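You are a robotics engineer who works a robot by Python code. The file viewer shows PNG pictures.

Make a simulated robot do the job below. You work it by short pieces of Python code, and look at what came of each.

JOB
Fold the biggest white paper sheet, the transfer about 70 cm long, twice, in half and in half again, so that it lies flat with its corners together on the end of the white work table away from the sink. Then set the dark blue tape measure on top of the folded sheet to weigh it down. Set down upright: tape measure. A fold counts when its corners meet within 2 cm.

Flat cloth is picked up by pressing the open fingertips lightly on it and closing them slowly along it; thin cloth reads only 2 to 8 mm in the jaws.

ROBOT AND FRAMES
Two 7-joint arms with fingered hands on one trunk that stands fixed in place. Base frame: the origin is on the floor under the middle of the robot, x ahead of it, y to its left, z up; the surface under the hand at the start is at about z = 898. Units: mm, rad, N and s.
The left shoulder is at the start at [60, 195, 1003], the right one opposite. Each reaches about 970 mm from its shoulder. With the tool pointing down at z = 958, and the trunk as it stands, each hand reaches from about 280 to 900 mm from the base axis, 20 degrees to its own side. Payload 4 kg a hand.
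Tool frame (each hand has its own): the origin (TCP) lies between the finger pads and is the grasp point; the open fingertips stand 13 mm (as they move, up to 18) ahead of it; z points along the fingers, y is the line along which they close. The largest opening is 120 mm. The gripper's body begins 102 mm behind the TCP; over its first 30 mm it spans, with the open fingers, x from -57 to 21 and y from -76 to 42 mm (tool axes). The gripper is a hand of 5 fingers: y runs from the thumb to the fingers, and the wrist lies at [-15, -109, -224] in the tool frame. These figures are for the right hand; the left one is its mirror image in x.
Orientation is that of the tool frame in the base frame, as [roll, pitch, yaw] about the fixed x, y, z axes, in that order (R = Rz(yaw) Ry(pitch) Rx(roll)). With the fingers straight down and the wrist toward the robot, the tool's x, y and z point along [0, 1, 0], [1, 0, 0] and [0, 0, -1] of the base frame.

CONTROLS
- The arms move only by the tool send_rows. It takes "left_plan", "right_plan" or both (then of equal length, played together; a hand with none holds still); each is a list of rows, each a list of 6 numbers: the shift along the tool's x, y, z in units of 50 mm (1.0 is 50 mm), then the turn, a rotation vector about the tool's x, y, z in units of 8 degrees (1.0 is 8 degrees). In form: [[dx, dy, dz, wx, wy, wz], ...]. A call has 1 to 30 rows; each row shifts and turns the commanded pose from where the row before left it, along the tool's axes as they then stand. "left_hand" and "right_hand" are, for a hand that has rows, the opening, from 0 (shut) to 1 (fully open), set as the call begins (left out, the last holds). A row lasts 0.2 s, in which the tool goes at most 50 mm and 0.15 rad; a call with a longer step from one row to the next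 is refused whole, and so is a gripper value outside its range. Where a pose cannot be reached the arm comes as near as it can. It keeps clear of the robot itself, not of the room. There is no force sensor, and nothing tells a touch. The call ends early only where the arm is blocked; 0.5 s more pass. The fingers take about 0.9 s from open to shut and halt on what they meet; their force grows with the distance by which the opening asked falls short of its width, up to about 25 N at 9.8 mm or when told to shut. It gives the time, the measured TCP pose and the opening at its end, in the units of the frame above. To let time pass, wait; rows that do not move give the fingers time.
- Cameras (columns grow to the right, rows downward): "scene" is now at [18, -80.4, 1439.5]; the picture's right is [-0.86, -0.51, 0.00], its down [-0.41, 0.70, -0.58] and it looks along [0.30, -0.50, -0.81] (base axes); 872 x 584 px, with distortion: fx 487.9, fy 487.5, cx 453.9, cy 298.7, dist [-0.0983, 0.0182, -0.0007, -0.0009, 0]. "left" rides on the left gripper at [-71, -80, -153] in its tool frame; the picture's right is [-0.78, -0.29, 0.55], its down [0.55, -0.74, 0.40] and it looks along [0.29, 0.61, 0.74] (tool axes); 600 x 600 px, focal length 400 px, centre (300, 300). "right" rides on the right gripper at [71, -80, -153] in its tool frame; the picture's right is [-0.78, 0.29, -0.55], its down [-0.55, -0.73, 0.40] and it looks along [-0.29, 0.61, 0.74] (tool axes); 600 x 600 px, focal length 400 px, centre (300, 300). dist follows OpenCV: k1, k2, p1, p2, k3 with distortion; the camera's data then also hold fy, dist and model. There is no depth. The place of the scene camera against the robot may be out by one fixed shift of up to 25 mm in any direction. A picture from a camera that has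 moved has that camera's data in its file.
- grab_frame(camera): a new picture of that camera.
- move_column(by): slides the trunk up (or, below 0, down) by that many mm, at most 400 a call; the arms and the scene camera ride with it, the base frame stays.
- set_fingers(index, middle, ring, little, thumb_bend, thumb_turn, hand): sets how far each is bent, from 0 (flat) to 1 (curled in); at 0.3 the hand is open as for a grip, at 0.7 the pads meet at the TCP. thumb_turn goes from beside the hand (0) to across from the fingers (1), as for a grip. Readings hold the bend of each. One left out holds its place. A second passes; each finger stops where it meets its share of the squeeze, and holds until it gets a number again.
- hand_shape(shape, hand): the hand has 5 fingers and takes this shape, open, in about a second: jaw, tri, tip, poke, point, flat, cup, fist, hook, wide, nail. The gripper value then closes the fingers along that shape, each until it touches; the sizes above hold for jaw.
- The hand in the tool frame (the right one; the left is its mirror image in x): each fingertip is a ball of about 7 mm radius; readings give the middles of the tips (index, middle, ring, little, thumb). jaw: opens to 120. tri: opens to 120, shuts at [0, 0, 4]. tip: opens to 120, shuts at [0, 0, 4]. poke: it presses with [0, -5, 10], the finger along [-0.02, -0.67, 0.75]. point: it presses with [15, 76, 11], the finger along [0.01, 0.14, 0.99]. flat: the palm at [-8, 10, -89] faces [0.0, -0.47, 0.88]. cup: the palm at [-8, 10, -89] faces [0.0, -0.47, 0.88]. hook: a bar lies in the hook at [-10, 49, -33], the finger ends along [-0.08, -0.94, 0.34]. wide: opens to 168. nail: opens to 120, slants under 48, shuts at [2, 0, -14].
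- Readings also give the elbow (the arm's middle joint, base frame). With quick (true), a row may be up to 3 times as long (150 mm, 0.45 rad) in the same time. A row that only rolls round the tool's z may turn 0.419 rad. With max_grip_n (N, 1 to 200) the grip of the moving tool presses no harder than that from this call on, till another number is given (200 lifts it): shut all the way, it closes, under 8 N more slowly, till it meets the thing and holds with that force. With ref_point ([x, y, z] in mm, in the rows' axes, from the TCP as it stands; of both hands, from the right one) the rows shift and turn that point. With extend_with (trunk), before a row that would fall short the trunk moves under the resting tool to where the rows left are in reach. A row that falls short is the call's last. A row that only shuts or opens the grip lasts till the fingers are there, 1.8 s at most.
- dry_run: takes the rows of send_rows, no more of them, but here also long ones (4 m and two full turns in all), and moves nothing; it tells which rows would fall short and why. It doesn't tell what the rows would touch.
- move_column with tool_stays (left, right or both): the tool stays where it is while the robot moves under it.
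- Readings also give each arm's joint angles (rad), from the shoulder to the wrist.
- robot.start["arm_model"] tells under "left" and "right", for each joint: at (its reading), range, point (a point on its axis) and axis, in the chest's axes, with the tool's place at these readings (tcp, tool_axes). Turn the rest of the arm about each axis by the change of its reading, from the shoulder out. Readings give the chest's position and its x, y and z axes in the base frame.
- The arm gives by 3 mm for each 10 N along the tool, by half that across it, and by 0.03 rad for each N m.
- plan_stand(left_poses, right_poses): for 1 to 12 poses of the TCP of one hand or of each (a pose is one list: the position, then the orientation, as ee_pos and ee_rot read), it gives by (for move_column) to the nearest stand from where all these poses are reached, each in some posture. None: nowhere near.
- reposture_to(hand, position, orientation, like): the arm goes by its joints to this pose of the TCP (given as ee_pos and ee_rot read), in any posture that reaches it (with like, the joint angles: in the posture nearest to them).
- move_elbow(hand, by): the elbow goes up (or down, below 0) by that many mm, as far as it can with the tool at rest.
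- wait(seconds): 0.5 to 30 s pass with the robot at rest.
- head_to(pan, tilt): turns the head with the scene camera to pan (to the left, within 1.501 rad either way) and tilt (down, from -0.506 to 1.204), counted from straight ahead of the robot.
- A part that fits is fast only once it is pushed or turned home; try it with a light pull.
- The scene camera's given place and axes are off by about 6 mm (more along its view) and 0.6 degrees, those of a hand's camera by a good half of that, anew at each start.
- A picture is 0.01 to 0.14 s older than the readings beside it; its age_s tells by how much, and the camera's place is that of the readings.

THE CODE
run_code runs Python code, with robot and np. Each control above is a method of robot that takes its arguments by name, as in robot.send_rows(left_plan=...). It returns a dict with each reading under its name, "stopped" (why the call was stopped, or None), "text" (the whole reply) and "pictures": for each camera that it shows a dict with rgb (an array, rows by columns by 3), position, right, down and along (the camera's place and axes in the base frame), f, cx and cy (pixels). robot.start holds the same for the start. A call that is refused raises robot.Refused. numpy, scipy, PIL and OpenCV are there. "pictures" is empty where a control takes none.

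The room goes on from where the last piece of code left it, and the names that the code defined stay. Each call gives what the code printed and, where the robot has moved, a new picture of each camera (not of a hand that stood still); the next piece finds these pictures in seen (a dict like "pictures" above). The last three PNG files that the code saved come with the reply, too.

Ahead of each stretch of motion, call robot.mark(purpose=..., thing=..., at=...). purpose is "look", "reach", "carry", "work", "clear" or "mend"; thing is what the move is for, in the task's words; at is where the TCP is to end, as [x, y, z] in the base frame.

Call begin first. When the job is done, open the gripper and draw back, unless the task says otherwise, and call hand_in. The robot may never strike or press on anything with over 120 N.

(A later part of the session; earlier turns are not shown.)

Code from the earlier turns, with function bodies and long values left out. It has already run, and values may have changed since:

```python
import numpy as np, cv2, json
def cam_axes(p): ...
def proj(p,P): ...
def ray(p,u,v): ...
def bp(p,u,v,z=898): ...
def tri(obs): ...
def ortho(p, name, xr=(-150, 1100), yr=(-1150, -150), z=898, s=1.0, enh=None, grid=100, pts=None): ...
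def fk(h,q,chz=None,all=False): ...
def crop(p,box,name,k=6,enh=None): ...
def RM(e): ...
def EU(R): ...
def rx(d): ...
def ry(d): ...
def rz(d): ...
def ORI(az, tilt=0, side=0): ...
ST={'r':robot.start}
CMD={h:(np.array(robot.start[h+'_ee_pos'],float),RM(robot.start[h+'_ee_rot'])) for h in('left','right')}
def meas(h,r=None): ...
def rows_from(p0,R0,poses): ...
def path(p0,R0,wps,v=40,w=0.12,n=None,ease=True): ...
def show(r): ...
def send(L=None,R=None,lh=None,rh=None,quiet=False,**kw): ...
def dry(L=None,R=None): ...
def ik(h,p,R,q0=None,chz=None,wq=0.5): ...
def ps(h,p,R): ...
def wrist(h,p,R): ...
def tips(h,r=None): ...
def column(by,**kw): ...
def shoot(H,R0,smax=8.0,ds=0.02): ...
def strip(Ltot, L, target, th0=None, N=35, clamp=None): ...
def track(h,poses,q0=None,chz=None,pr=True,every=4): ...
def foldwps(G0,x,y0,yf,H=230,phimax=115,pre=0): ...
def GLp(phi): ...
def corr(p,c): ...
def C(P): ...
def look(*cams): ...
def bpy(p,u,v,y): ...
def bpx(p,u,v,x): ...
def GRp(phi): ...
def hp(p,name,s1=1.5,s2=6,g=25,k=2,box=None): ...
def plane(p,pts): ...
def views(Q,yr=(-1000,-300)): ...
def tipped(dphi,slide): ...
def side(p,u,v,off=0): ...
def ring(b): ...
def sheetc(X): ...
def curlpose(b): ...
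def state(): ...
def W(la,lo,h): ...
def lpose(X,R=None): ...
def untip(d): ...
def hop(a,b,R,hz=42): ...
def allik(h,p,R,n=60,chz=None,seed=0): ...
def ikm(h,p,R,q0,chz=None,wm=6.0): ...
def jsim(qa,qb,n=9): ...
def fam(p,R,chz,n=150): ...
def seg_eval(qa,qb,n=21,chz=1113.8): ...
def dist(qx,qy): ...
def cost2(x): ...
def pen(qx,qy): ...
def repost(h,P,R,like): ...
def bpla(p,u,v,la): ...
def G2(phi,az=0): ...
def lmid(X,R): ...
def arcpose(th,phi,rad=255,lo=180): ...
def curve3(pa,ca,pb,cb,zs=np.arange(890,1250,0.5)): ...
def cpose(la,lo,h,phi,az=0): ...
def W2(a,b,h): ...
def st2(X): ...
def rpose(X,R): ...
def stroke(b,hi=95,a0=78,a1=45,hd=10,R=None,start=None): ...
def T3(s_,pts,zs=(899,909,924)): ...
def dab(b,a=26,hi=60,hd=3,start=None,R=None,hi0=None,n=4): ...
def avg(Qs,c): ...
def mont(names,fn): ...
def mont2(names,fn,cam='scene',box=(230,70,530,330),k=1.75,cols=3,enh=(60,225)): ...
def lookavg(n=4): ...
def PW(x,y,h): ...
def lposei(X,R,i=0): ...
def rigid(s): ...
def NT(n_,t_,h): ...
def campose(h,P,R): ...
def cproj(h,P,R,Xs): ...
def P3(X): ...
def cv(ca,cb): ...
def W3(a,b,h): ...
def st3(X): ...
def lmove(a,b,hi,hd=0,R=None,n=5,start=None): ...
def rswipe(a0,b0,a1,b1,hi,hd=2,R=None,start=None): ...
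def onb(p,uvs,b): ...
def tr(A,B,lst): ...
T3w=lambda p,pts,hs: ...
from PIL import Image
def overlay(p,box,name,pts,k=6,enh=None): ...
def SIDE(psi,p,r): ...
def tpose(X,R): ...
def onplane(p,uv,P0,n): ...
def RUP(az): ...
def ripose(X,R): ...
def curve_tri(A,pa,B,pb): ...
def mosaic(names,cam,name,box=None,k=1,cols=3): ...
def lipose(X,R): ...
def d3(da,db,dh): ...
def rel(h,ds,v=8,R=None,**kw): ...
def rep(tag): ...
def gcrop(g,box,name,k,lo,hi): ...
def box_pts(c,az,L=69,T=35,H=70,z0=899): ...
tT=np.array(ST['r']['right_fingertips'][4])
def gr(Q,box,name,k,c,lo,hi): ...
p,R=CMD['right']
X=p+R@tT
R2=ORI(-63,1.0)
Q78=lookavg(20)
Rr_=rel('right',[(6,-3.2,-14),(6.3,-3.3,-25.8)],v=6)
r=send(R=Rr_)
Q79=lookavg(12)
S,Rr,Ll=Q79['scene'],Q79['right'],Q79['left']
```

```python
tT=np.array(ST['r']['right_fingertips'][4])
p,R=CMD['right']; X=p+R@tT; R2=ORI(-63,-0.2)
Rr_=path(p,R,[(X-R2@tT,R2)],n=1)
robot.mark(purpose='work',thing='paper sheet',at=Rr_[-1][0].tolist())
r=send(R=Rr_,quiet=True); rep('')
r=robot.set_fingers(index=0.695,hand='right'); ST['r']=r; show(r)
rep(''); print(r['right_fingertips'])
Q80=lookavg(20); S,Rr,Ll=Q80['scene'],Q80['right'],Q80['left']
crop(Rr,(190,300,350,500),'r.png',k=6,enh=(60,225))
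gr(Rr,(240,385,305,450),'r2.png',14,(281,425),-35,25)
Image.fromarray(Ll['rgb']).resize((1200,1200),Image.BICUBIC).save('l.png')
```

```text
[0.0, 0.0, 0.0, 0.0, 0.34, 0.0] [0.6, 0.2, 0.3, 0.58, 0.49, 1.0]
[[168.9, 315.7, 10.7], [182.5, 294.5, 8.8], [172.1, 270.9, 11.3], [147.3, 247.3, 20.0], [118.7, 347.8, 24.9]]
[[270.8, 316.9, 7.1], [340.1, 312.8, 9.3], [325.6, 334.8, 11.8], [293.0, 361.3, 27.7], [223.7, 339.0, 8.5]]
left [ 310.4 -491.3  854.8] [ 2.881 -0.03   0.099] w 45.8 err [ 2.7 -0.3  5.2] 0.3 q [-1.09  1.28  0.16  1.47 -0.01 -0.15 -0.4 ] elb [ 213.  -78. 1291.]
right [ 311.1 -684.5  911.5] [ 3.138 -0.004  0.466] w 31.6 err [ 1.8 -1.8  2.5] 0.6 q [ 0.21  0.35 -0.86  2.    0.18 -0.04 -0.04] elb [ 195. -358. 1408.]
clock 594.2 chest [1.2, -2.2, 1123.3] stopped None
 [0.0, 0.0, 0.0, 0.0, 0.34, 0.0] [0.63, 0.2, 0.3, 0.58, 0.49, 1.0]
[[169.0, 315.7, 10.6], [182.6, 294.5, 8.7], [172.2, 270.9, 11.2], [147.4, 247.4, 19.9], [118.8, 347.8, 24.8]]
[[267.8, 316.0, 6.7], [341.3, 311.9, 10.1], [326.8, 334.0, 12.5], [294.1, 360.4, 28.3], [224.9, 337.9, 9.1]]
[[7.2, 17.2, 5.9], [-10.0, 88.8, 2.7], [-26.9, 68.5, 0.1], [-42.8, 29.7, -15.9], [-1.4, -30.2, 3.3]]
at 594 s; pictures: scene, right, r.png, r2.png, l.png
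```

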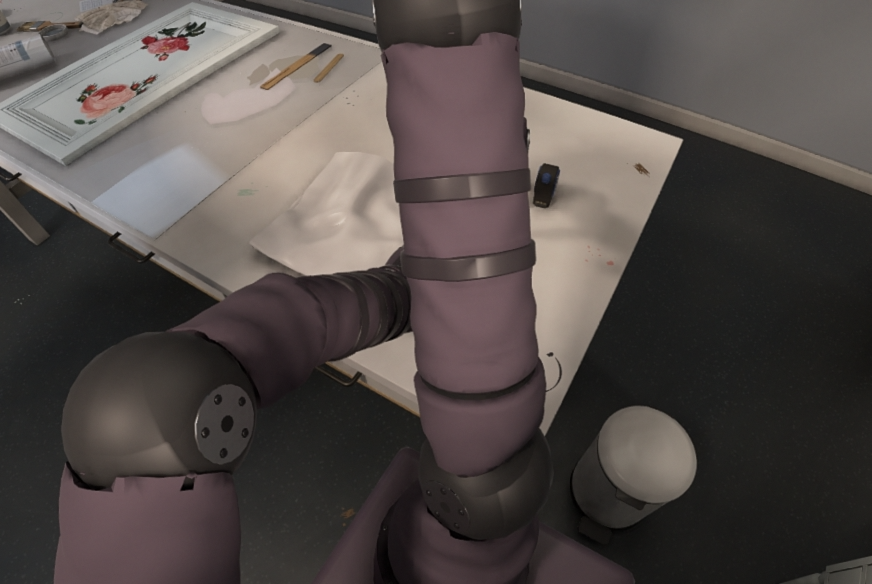

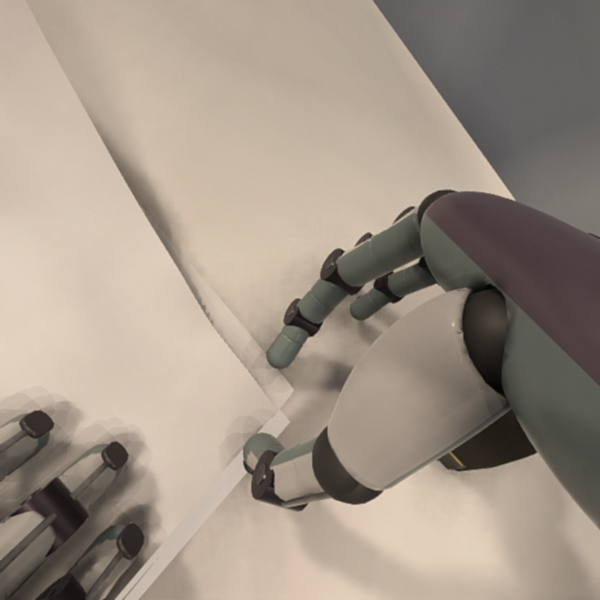

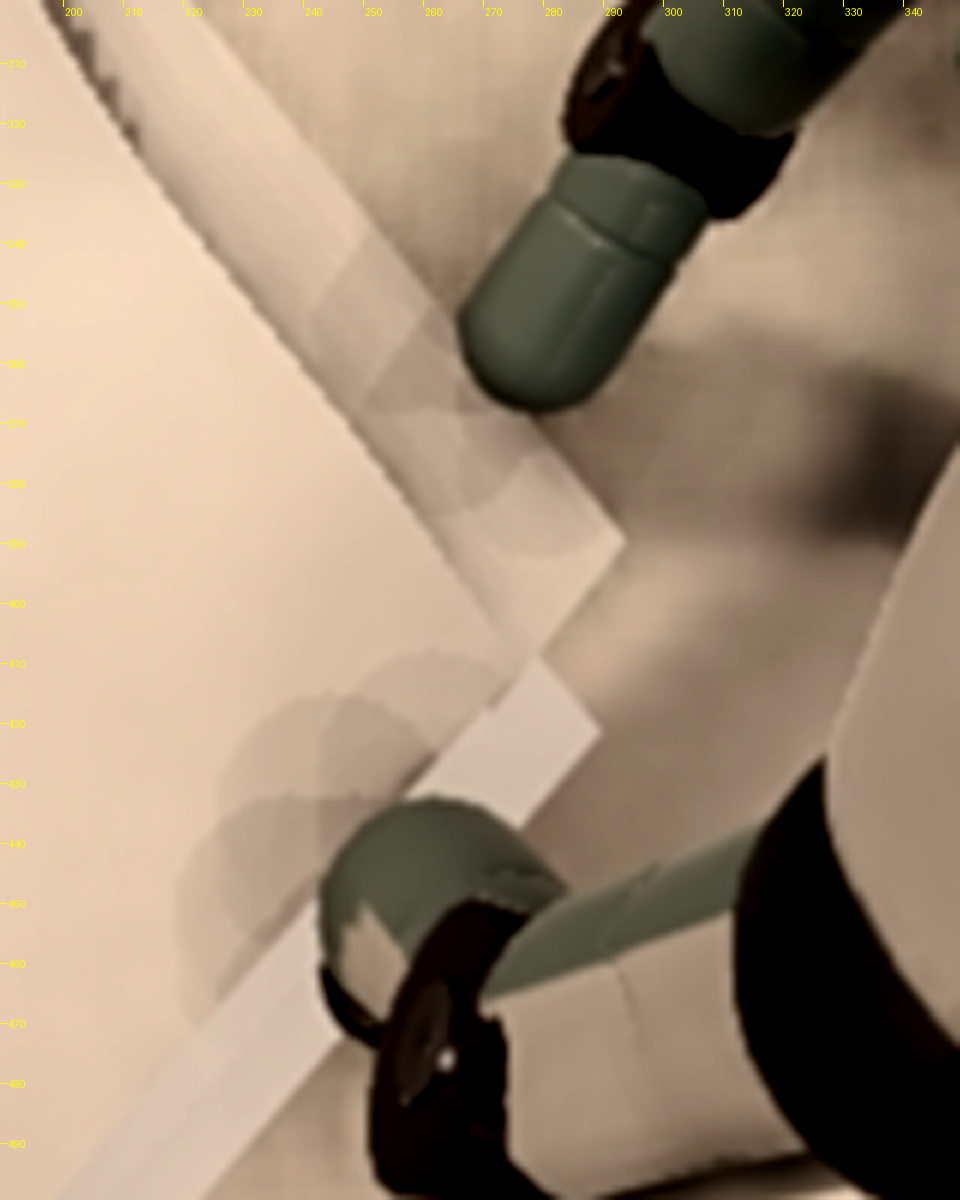

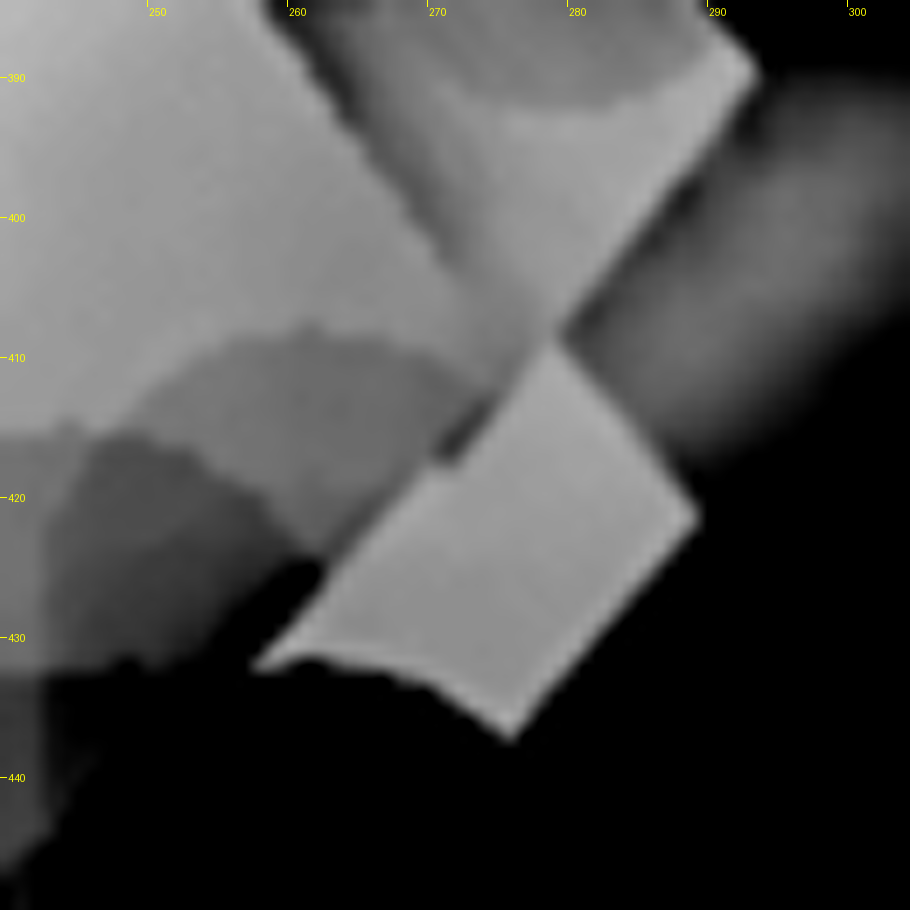

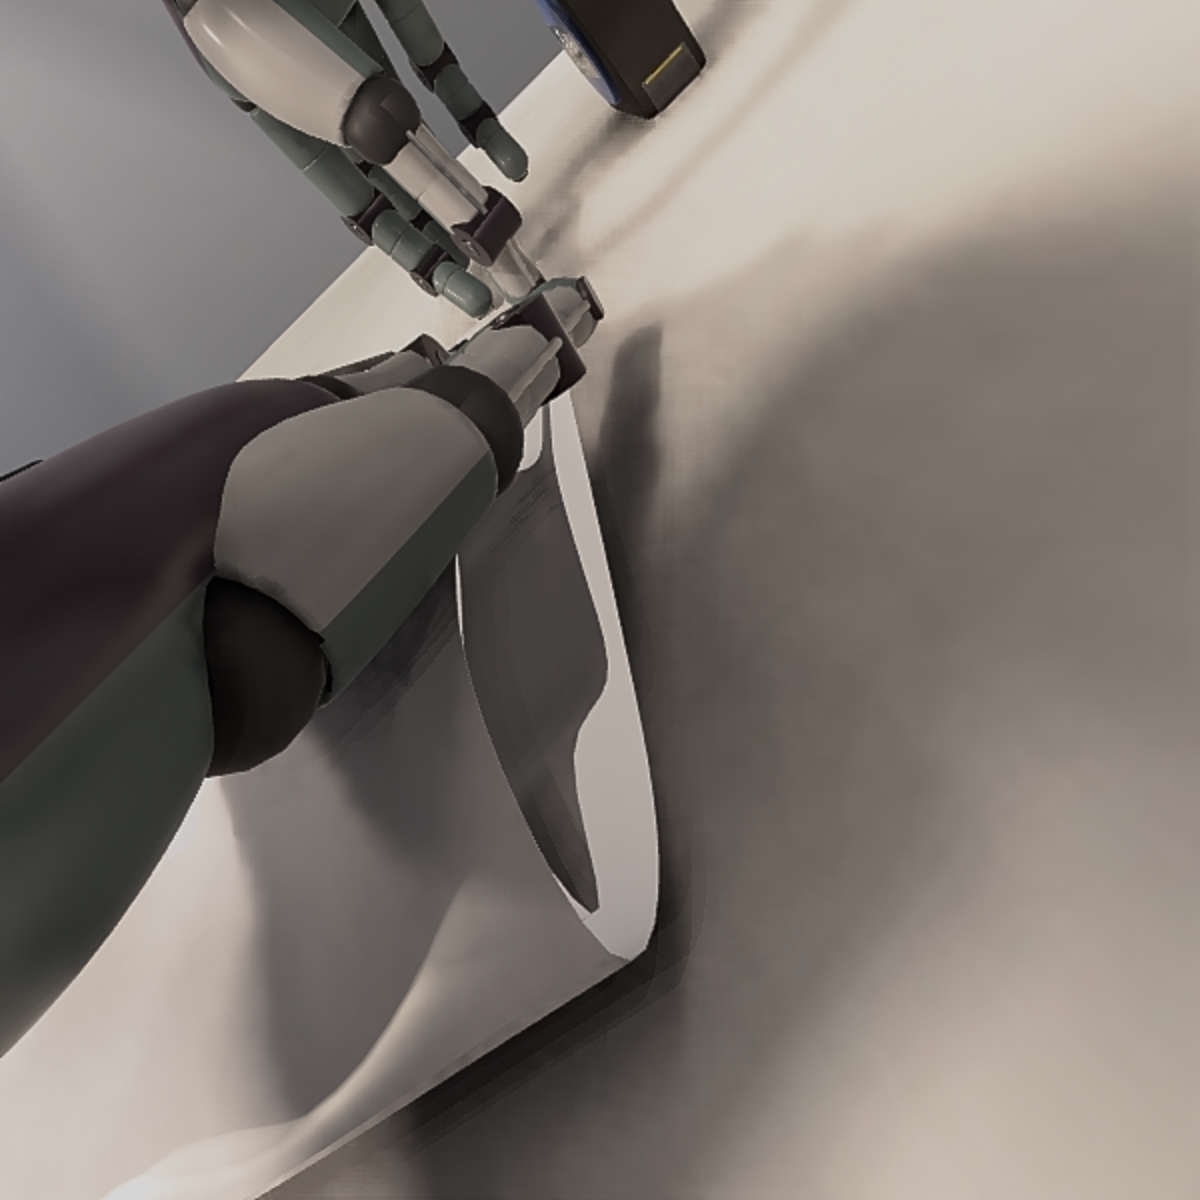

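```python
p,R=CMD['right']; X=p+R@tT; R2=ORI(-63,1.3)
Rr_=path(p,R,[(X-R2@tT,R2)],n=2)
robot.mark(purpose='work',thing='paper sheet',at=Rr_[-1][0].tolist())
r=send(R=Rr_,quiet=True); rep('')
if r['right_bend'][0]<0.675:
    r=robot.set_fingers(index=0.695,hand='right'); ST['r']=r; show(r); rep('')
print(r['right_fingertips'])
Q81=lookavg(20); S,Rr,Ll=Q81['scene'],Q81['right'],Q81['left']
crop(Rr,(190,300,350,500),'r.png',k=6,enh=(60,225))
gr(Rr,(240,385,305,450),'r2.png',14,(281,425),-35,25)
Image.fromarray(Ll['rgb']).resize((1200,1200),Image.BICUBIC).save('l.png')
```

```text
[0.0, 0.0, 0.0, 0.0, 0.34, 0.0] [0.63, 0.2, 0.3, 0.58, 0.49, 1.0]
[[168.6, 315.8, 11.1], [182.3, 294.6, 9.2], [171.8, 271.0, 11.7], [147.1, 247.4, 20.4], [118.4, 347.8, 25.2]]
[[267.7, 316.3, 6.9], [341.1, 312.2, 11.9], [326.5, 334.2, 14.0], [293.5, 360.7, 29.1], [224.7, 338.1, 8.4]]
left [ 310.4 -491.2  854.9] [ 2.879 -0.03   0.099] w 45.8 err [ 2.7 -0.2  5.3] 0.3 q [-1.09  1.28  0.16  1.47 -0.01 -0.15 -0.4 ] elb [ 213.  -78. 1295.]
right [ 311.2 -684.1  911.6] [3.117e+00 1.000e-03 4.660e-01] w 24.5 err [ 2.  -1.5  1.8] 0.3 q [ 0.19  0.35 -0.87  2.02  0.18 -0.08 -0.04] elb [ 195. -358. 1407.]
clock 596.3 chest [1.3, -2.1, 1123.3] stopped None
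 [0.0, 0.0, 0.0, 0.0, 0.34, 0.0] [0.68, 0.2, 0.3, 0.58, 0.49, 1.0]
[[168.8, 315.7, 10.9], [182.4, 294.5, 9.0], [171.9, 270.9, 11.5], [147.2, 247.3, 20.2], [118.5, 347.8, 25.0]]
[[259.2, 320.5, 6.9], [341.0, 311.8, 12.1], [326.4, 333.8, 14.2], [293.4, 360.3, 29.3], [223.9, 337.5, 8.8]]
[[5.2, 7.8, 5.9], [-10.0, 88.8, 2.7], [-26.9, 68.5, 0.1], [-42.8, 29.7, -15.9], [-1.0, -30.8, 3.0]]
at 596 s; pictures: scene, right, r.png, r2.png, l.png
```

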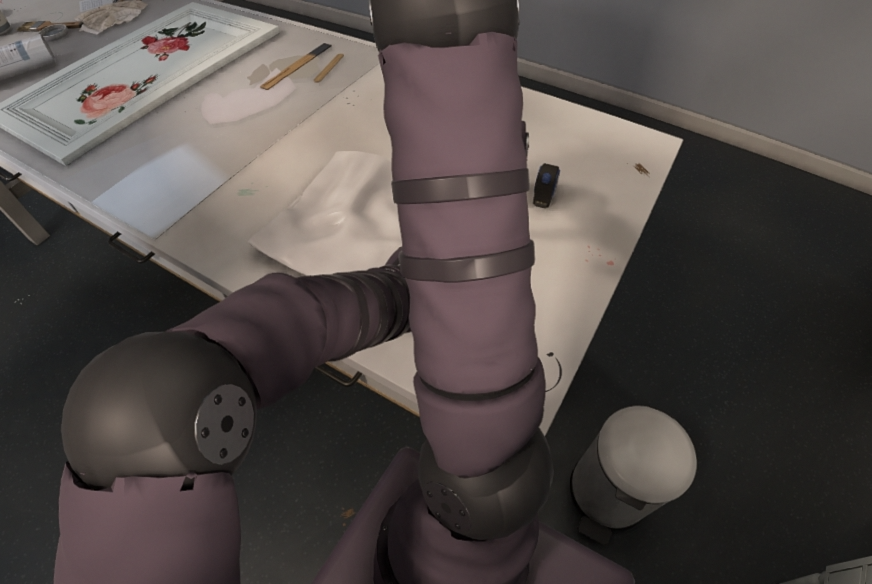

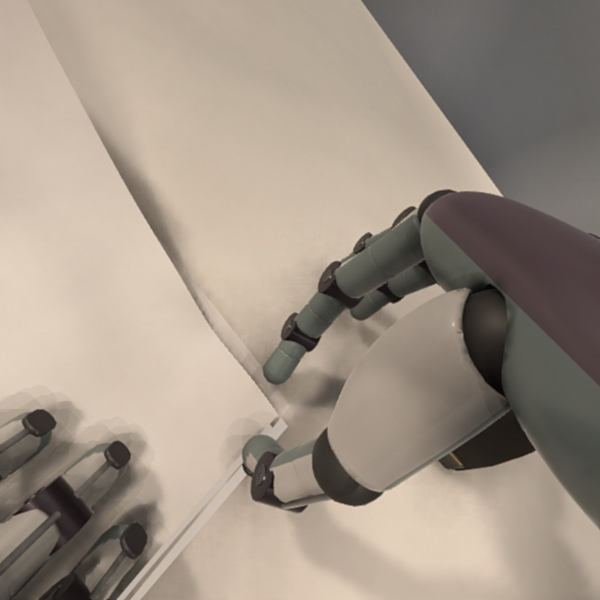

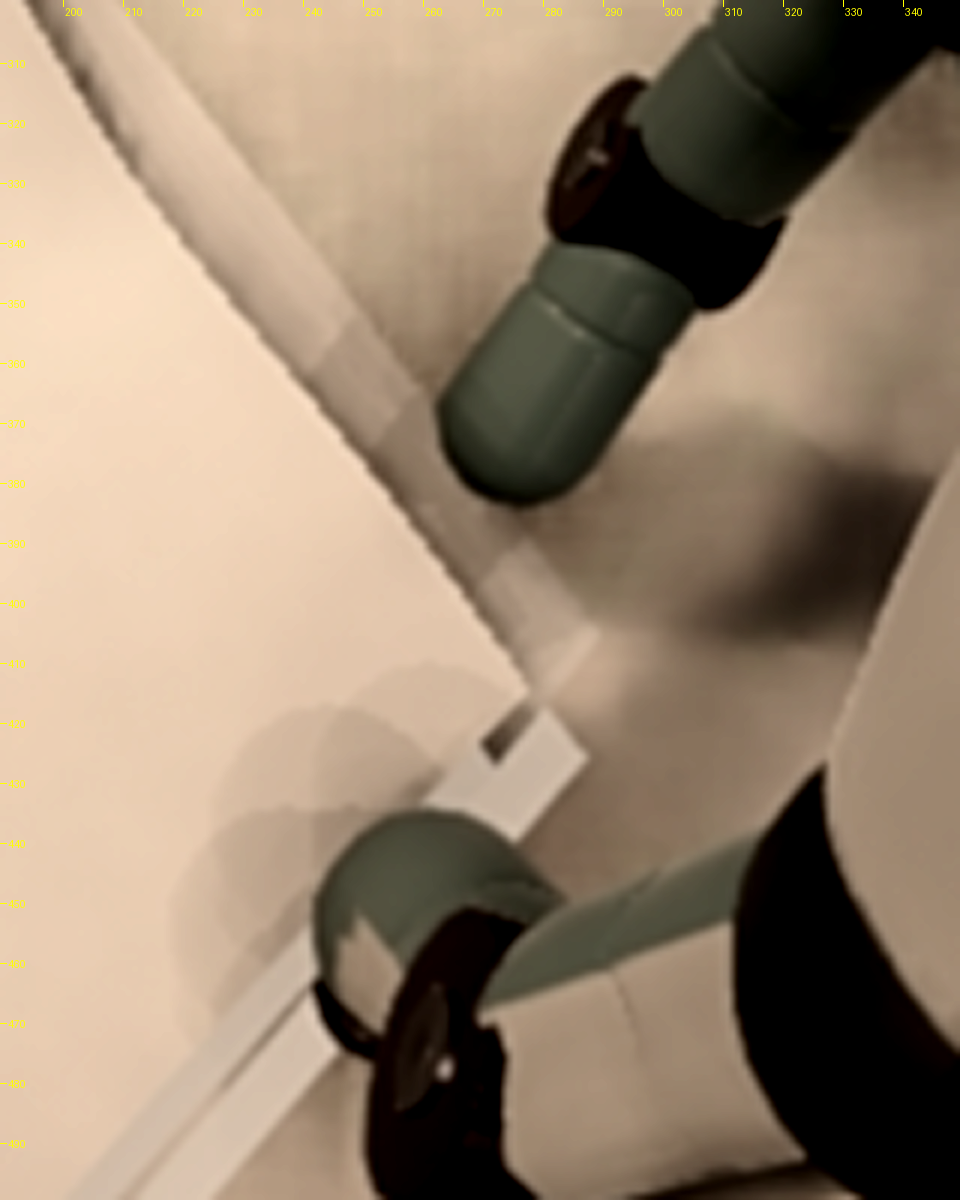

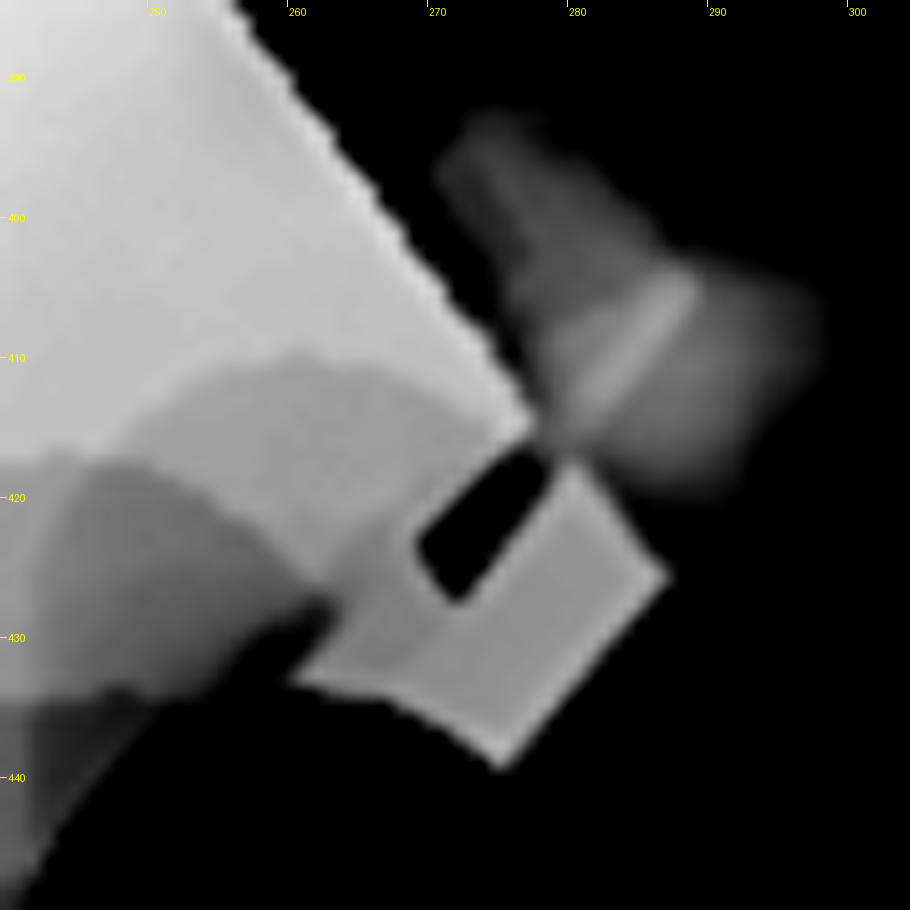

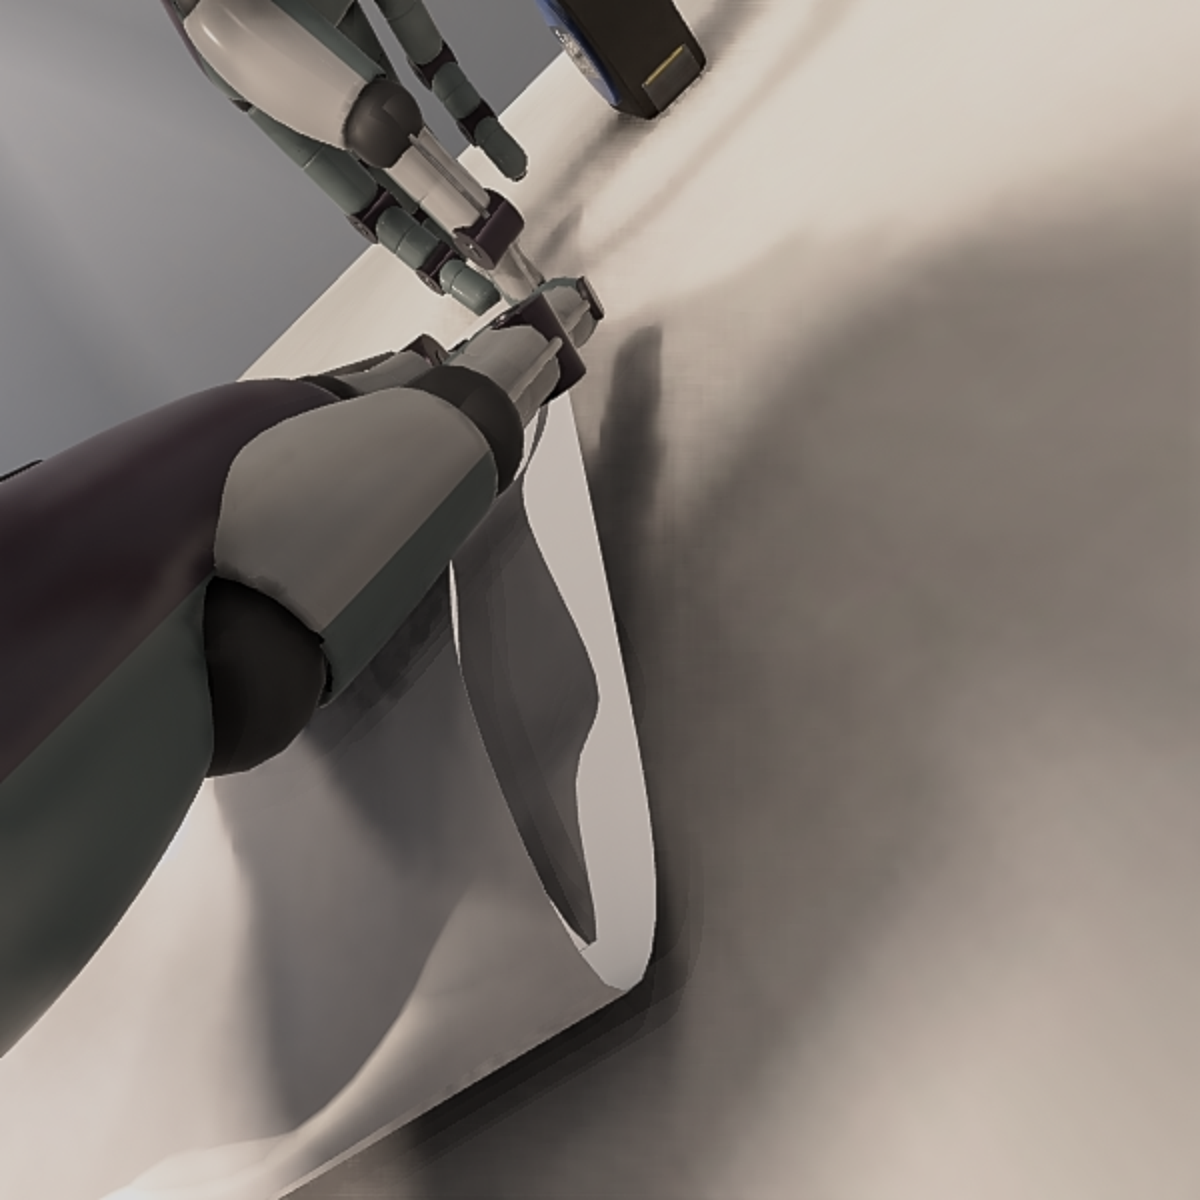

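```python
def corners(P,lst):
    X={n:st3(bp(P,*uv,z=899+h)) for n,uv,h in lst}
    print({n:x.tolist() for n,x in X.items()})
    ns=list(X); print({a+'-'+b:round(float(np.linalg.norm(X[a]-X[b])),1) for i,a in enumerate(ns) for b in ns[i+1:]})
corners(Rr,[('B1',(287.5,425.5),1),('T1',(290,404),2),('T2',(273,428.5),3),('B2',(278,415.5),4.5)])
corners(Q79['right'],[('B1',(291.5,421.5),1),('T1',(298,389),3),('T2',(278,422),2.5),('B2',(279.5,410),4)])
Image.fromarray(Rr['rgb']).resize((1200,1200),Image.BICUBIC).save('r.png')
```

```text
{'B1': [245.4, 339.7, 1.0], 'T1': [253.8, 334.4, 2.0], 'T2': [237.9, 334.2, 3.0], 'B2': [243.4, 332.1, 4.5]}
{'B1-T1': 10.0, 'B1-T2': 9.5, 'B1-B2': 8.6, 'T1-T2': 15.9, 'T1-B2': 10.9, 'T2-B2': 6.1}
{'B1': [246.8, 342.0, 1.0], 'T1': [260.7, 334.7, 3.0], 'T2': [240.6, 336.3, 2.5], 'B2': [244.6, 333.0, 4.0]}
{'B1-T1': 15.8, 'B1-T2': 8.6, 'B1-B2': 9.7, 'T1-T2': 20.2, 'T1-B2': 16.2, 'T2-B2': 5.4}
at 596 s; pictures: r.png
```

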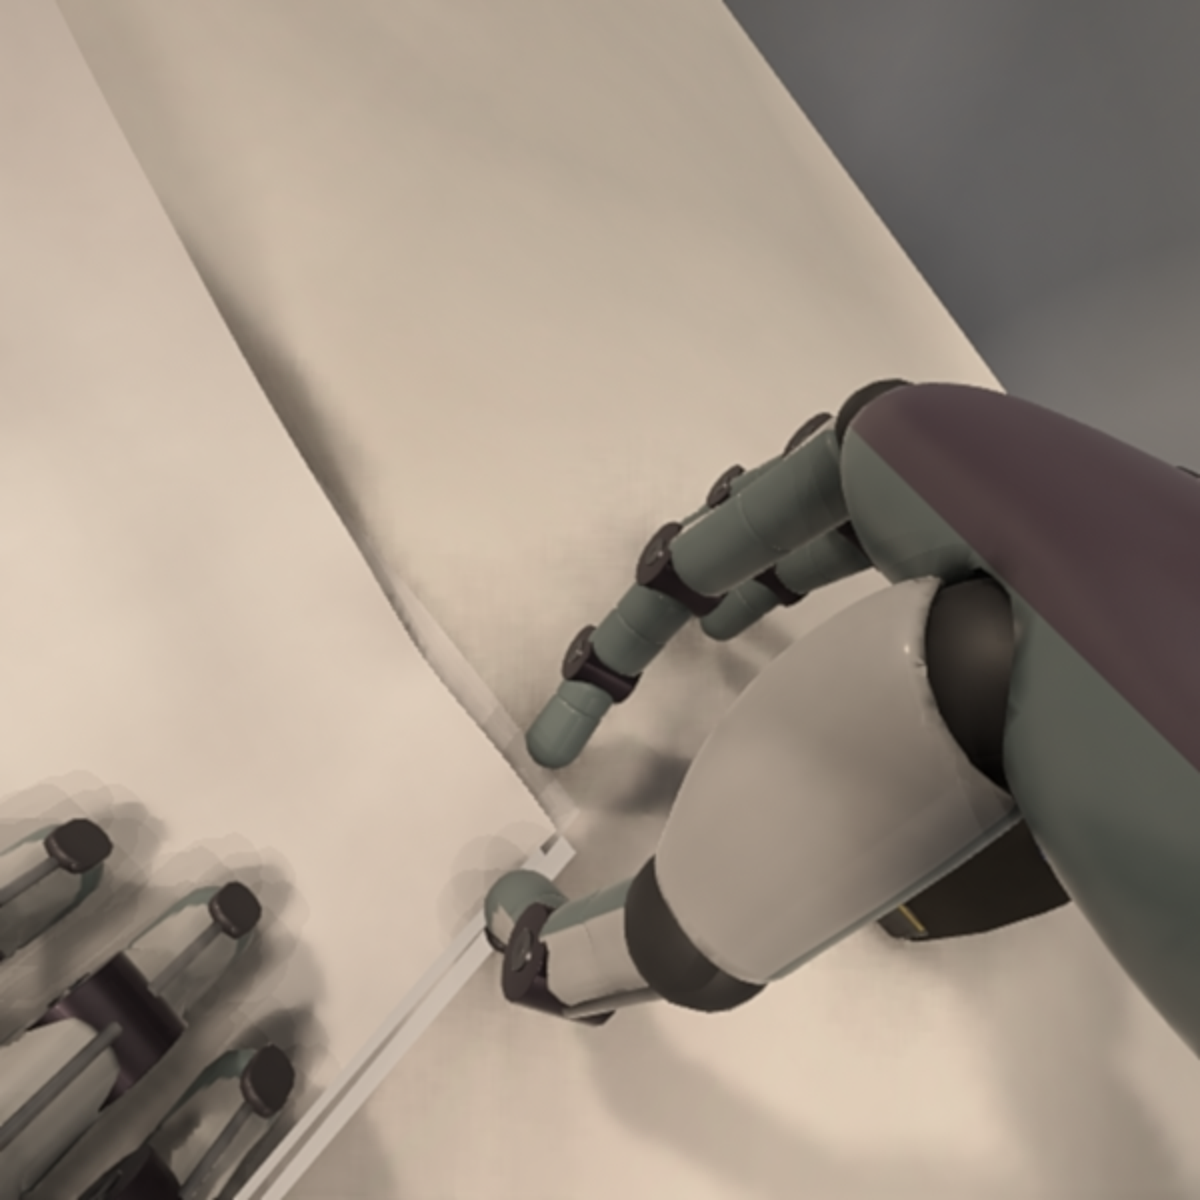

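```python
robot.mark(purpose='work',thing='paper sheet',at=CMD['right'][0].tolist())
r=robot.set_fingers(index=0.725,hand='right'); ST['r']=r; rep('')
Qa=lookavg(12); gr(Qa['right'],(240,385,305,450),'r2.png',14,(281,427),-35,25)
crop(Qa['right'],(190,300,350,500),'r.png',k=6,enh=(60,225))
```

```text
[0.0, 0.0, 0.0, 0.0, 0.34, 0.0] [0.71, 0.2, 0.3, 0.58, 0.49, 1.0]
[[168.8, 315.7, 10.9], [182.4, 294.5, 9.0], [171.9, 270.9, 11.5], [147.2, 247.3, 20.2], [118.5, 347.8, 25.0]]
[[255.6, 321.8, 9.9], [340.9, 311.8, 11.7], [326.2, 333.9, 13.8], [293.3, 360.4, 29.0], [223.0, 337.7, 8.5]]
at 597 s; pictures: scene, r2.png, r.png
```

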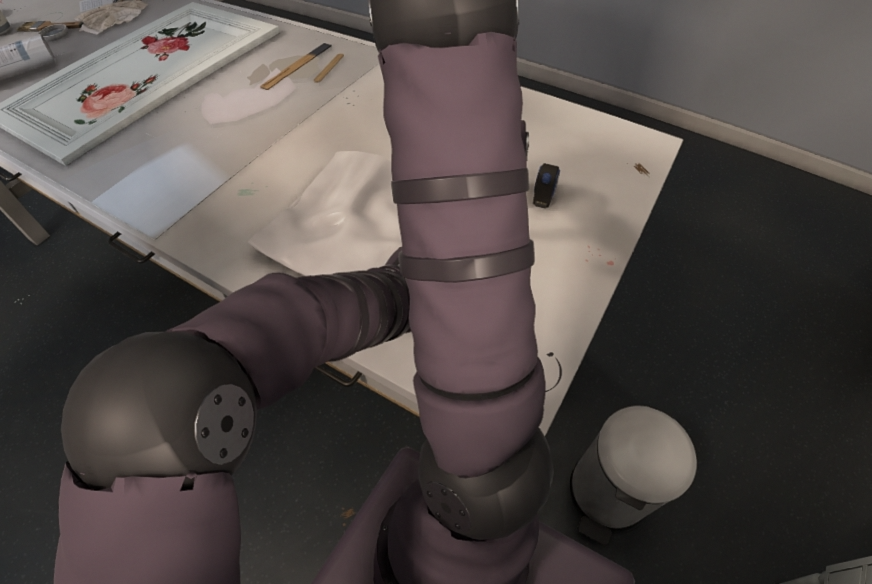

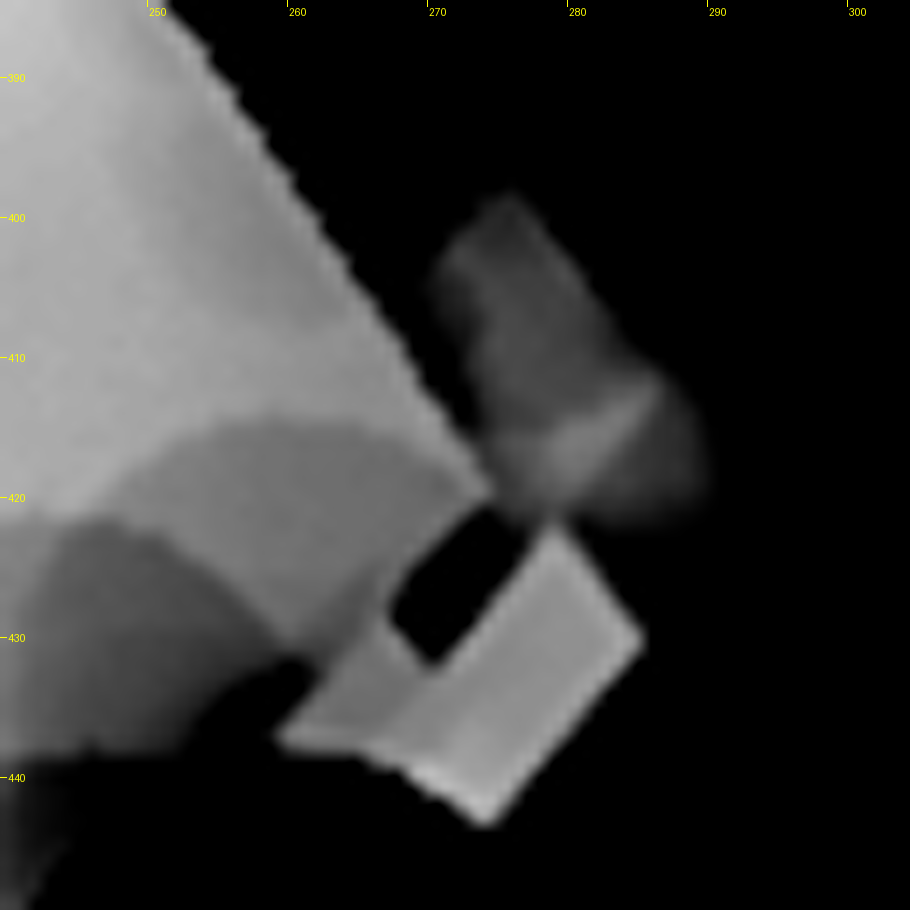

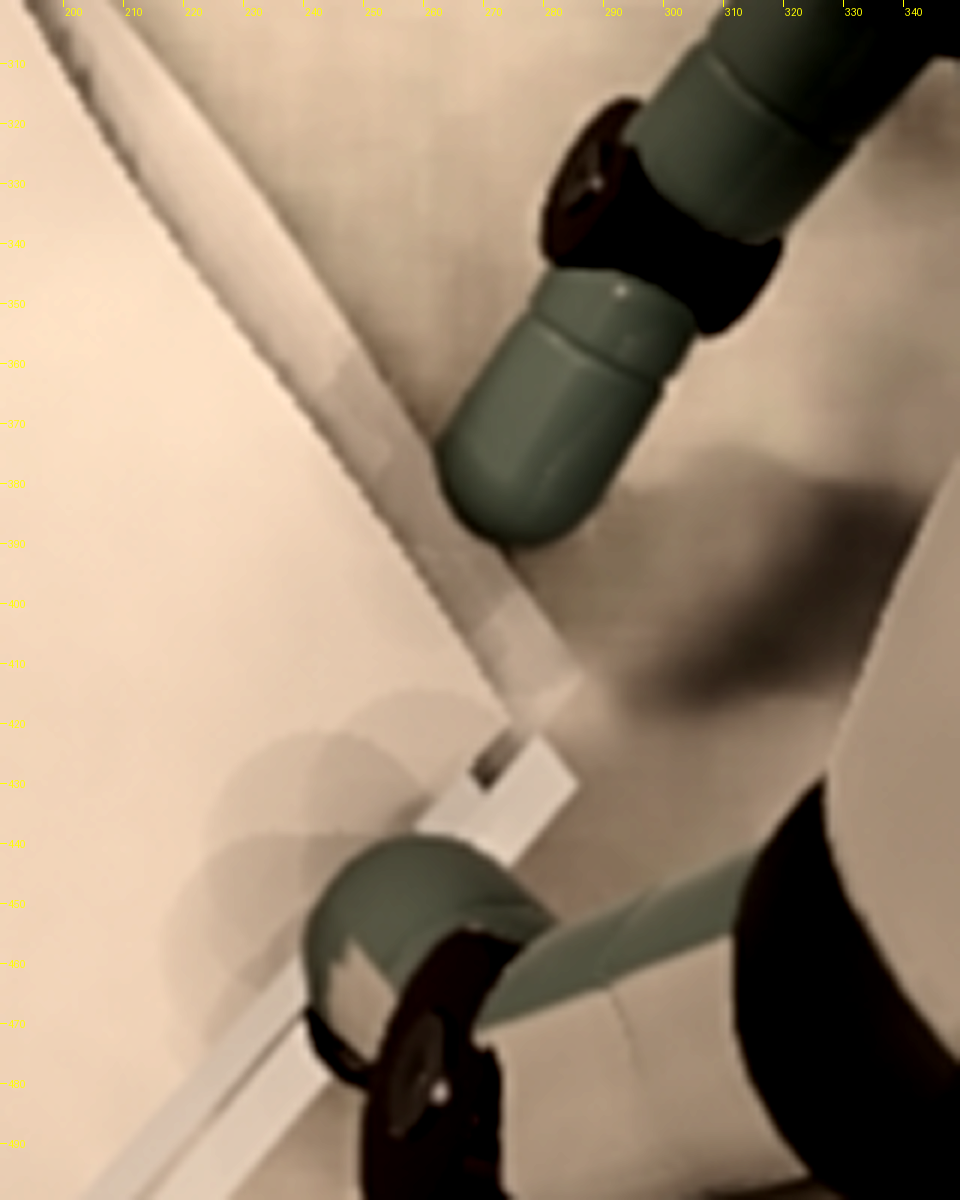

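```python
corners(Qa['right'],[('B1',(285.5,430),1),('T1',(287,411.5),3),('T2',(271,433),3),('B2',(274.5,420),4.5)])
L=rel('left',[(0,0,-10)],n=4)
robot.mark(purpose='work',thing='paper sheet',at=L[-1][0].tolist())
r=send(L=L,quiet=True); rep('')
Qb=lookavg(12); gr(Qb['right'],(240,385,305,450),'r2.png',14,(280,430),-35,25)
p,R=CMD['right']
Rr_=path(p,R,[(p+d3(0,0.5,12),R),(p+d3(4,4,45),R)],v=12)
robot.mark(purpose='clear',thing='paper sheet',at=Rr_[-1][0].tolist())
r=send(R=Rr_); rep('')
Q82=lookavg(20); S,Rr,Ll=Q82['scene'],Q82['right'],Q82['left']
crop(Rr,(190,360,280,460),'r.png',k=11,enh=(130,220))
Image.fromarray(Ll['rgb']).resize((1200,1200),Image.BICUBIC).save('l.png')
```

```text
{'B1': [242.9, 341.6, 1.0], 'T1': [249.1, 336.4, 3.0], 'T2': [235.5, 336.1, 3.0], 'B2': [240.4, 333.4, 4.5]}
{'B1-T1': 8.3, 'B1-T2': 9.4, 'B1-B2': 9.3, 'T1-T2': 13.6, 'T1-B2': 9.3, 'T2-B2': 5.8}
 [0.0, 0.0, 0.0, 0.0, 0.34, 0.0] [0.71, 0.2, 0.3, 0.58, 0.49, 1.0]
[[166.7, 315.8, 7.5], [180.8, 294.9, 6.8], [170.0, 271.0, 8.3], [144.6, 247.7, 15.1], [116.1, 348.2, 19.2]]
[[254.5, 321.5, 9.7], [340.6, 311.4, 12.2], [325.9, 333.4, 14.3], [293.0, 359.9, 29.5], [222.7, 337.3, 9.0]]
left [ 309.6 -490.1  848.1] [ 2.864 -0.031  0.104] w 45.2 err [1.9 0.9 8.5] 1.0 q [-1.08  1.3   0.17  1.48 -0.01 -0.19 -0.41] elb [ 216.  -78. 1291.]
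right [ 305.4 -687.3  954.9] [3.119 0.    0.466] w 13.6 err [-0.6 -0.1  0.1] 0.3 q [-0.04  0.3  -1.11  2.    0.18  0.03 -0.05] elb [ 183. -337. 1424.]
clock 600.1 chest [1.2, -2.0, 1123.3] stopped None
 [0.0, 0.0, 0.0, 0.0, 0.34, 0.0] [0.72, 0.2, 0.3, 0.58, 0.5, 1.0]
[[166.0, 317.2, 6.3], [181.1, 294.6, 6.4], [170.2, 270.8, 7.9], [144.8, 247.5, 14.6], [116.5, 348.1, 19.1]]
[[252.7, 329.1, 54.3], [343.1, 318.0, 55.2], [328.5, 340.1, 57.3], [295.6, 366.6, 72.5], [228.2, 343.7, 52.4]]
at 600 s; pictures: scene, right, left, r2.png, r.png, l.png
```

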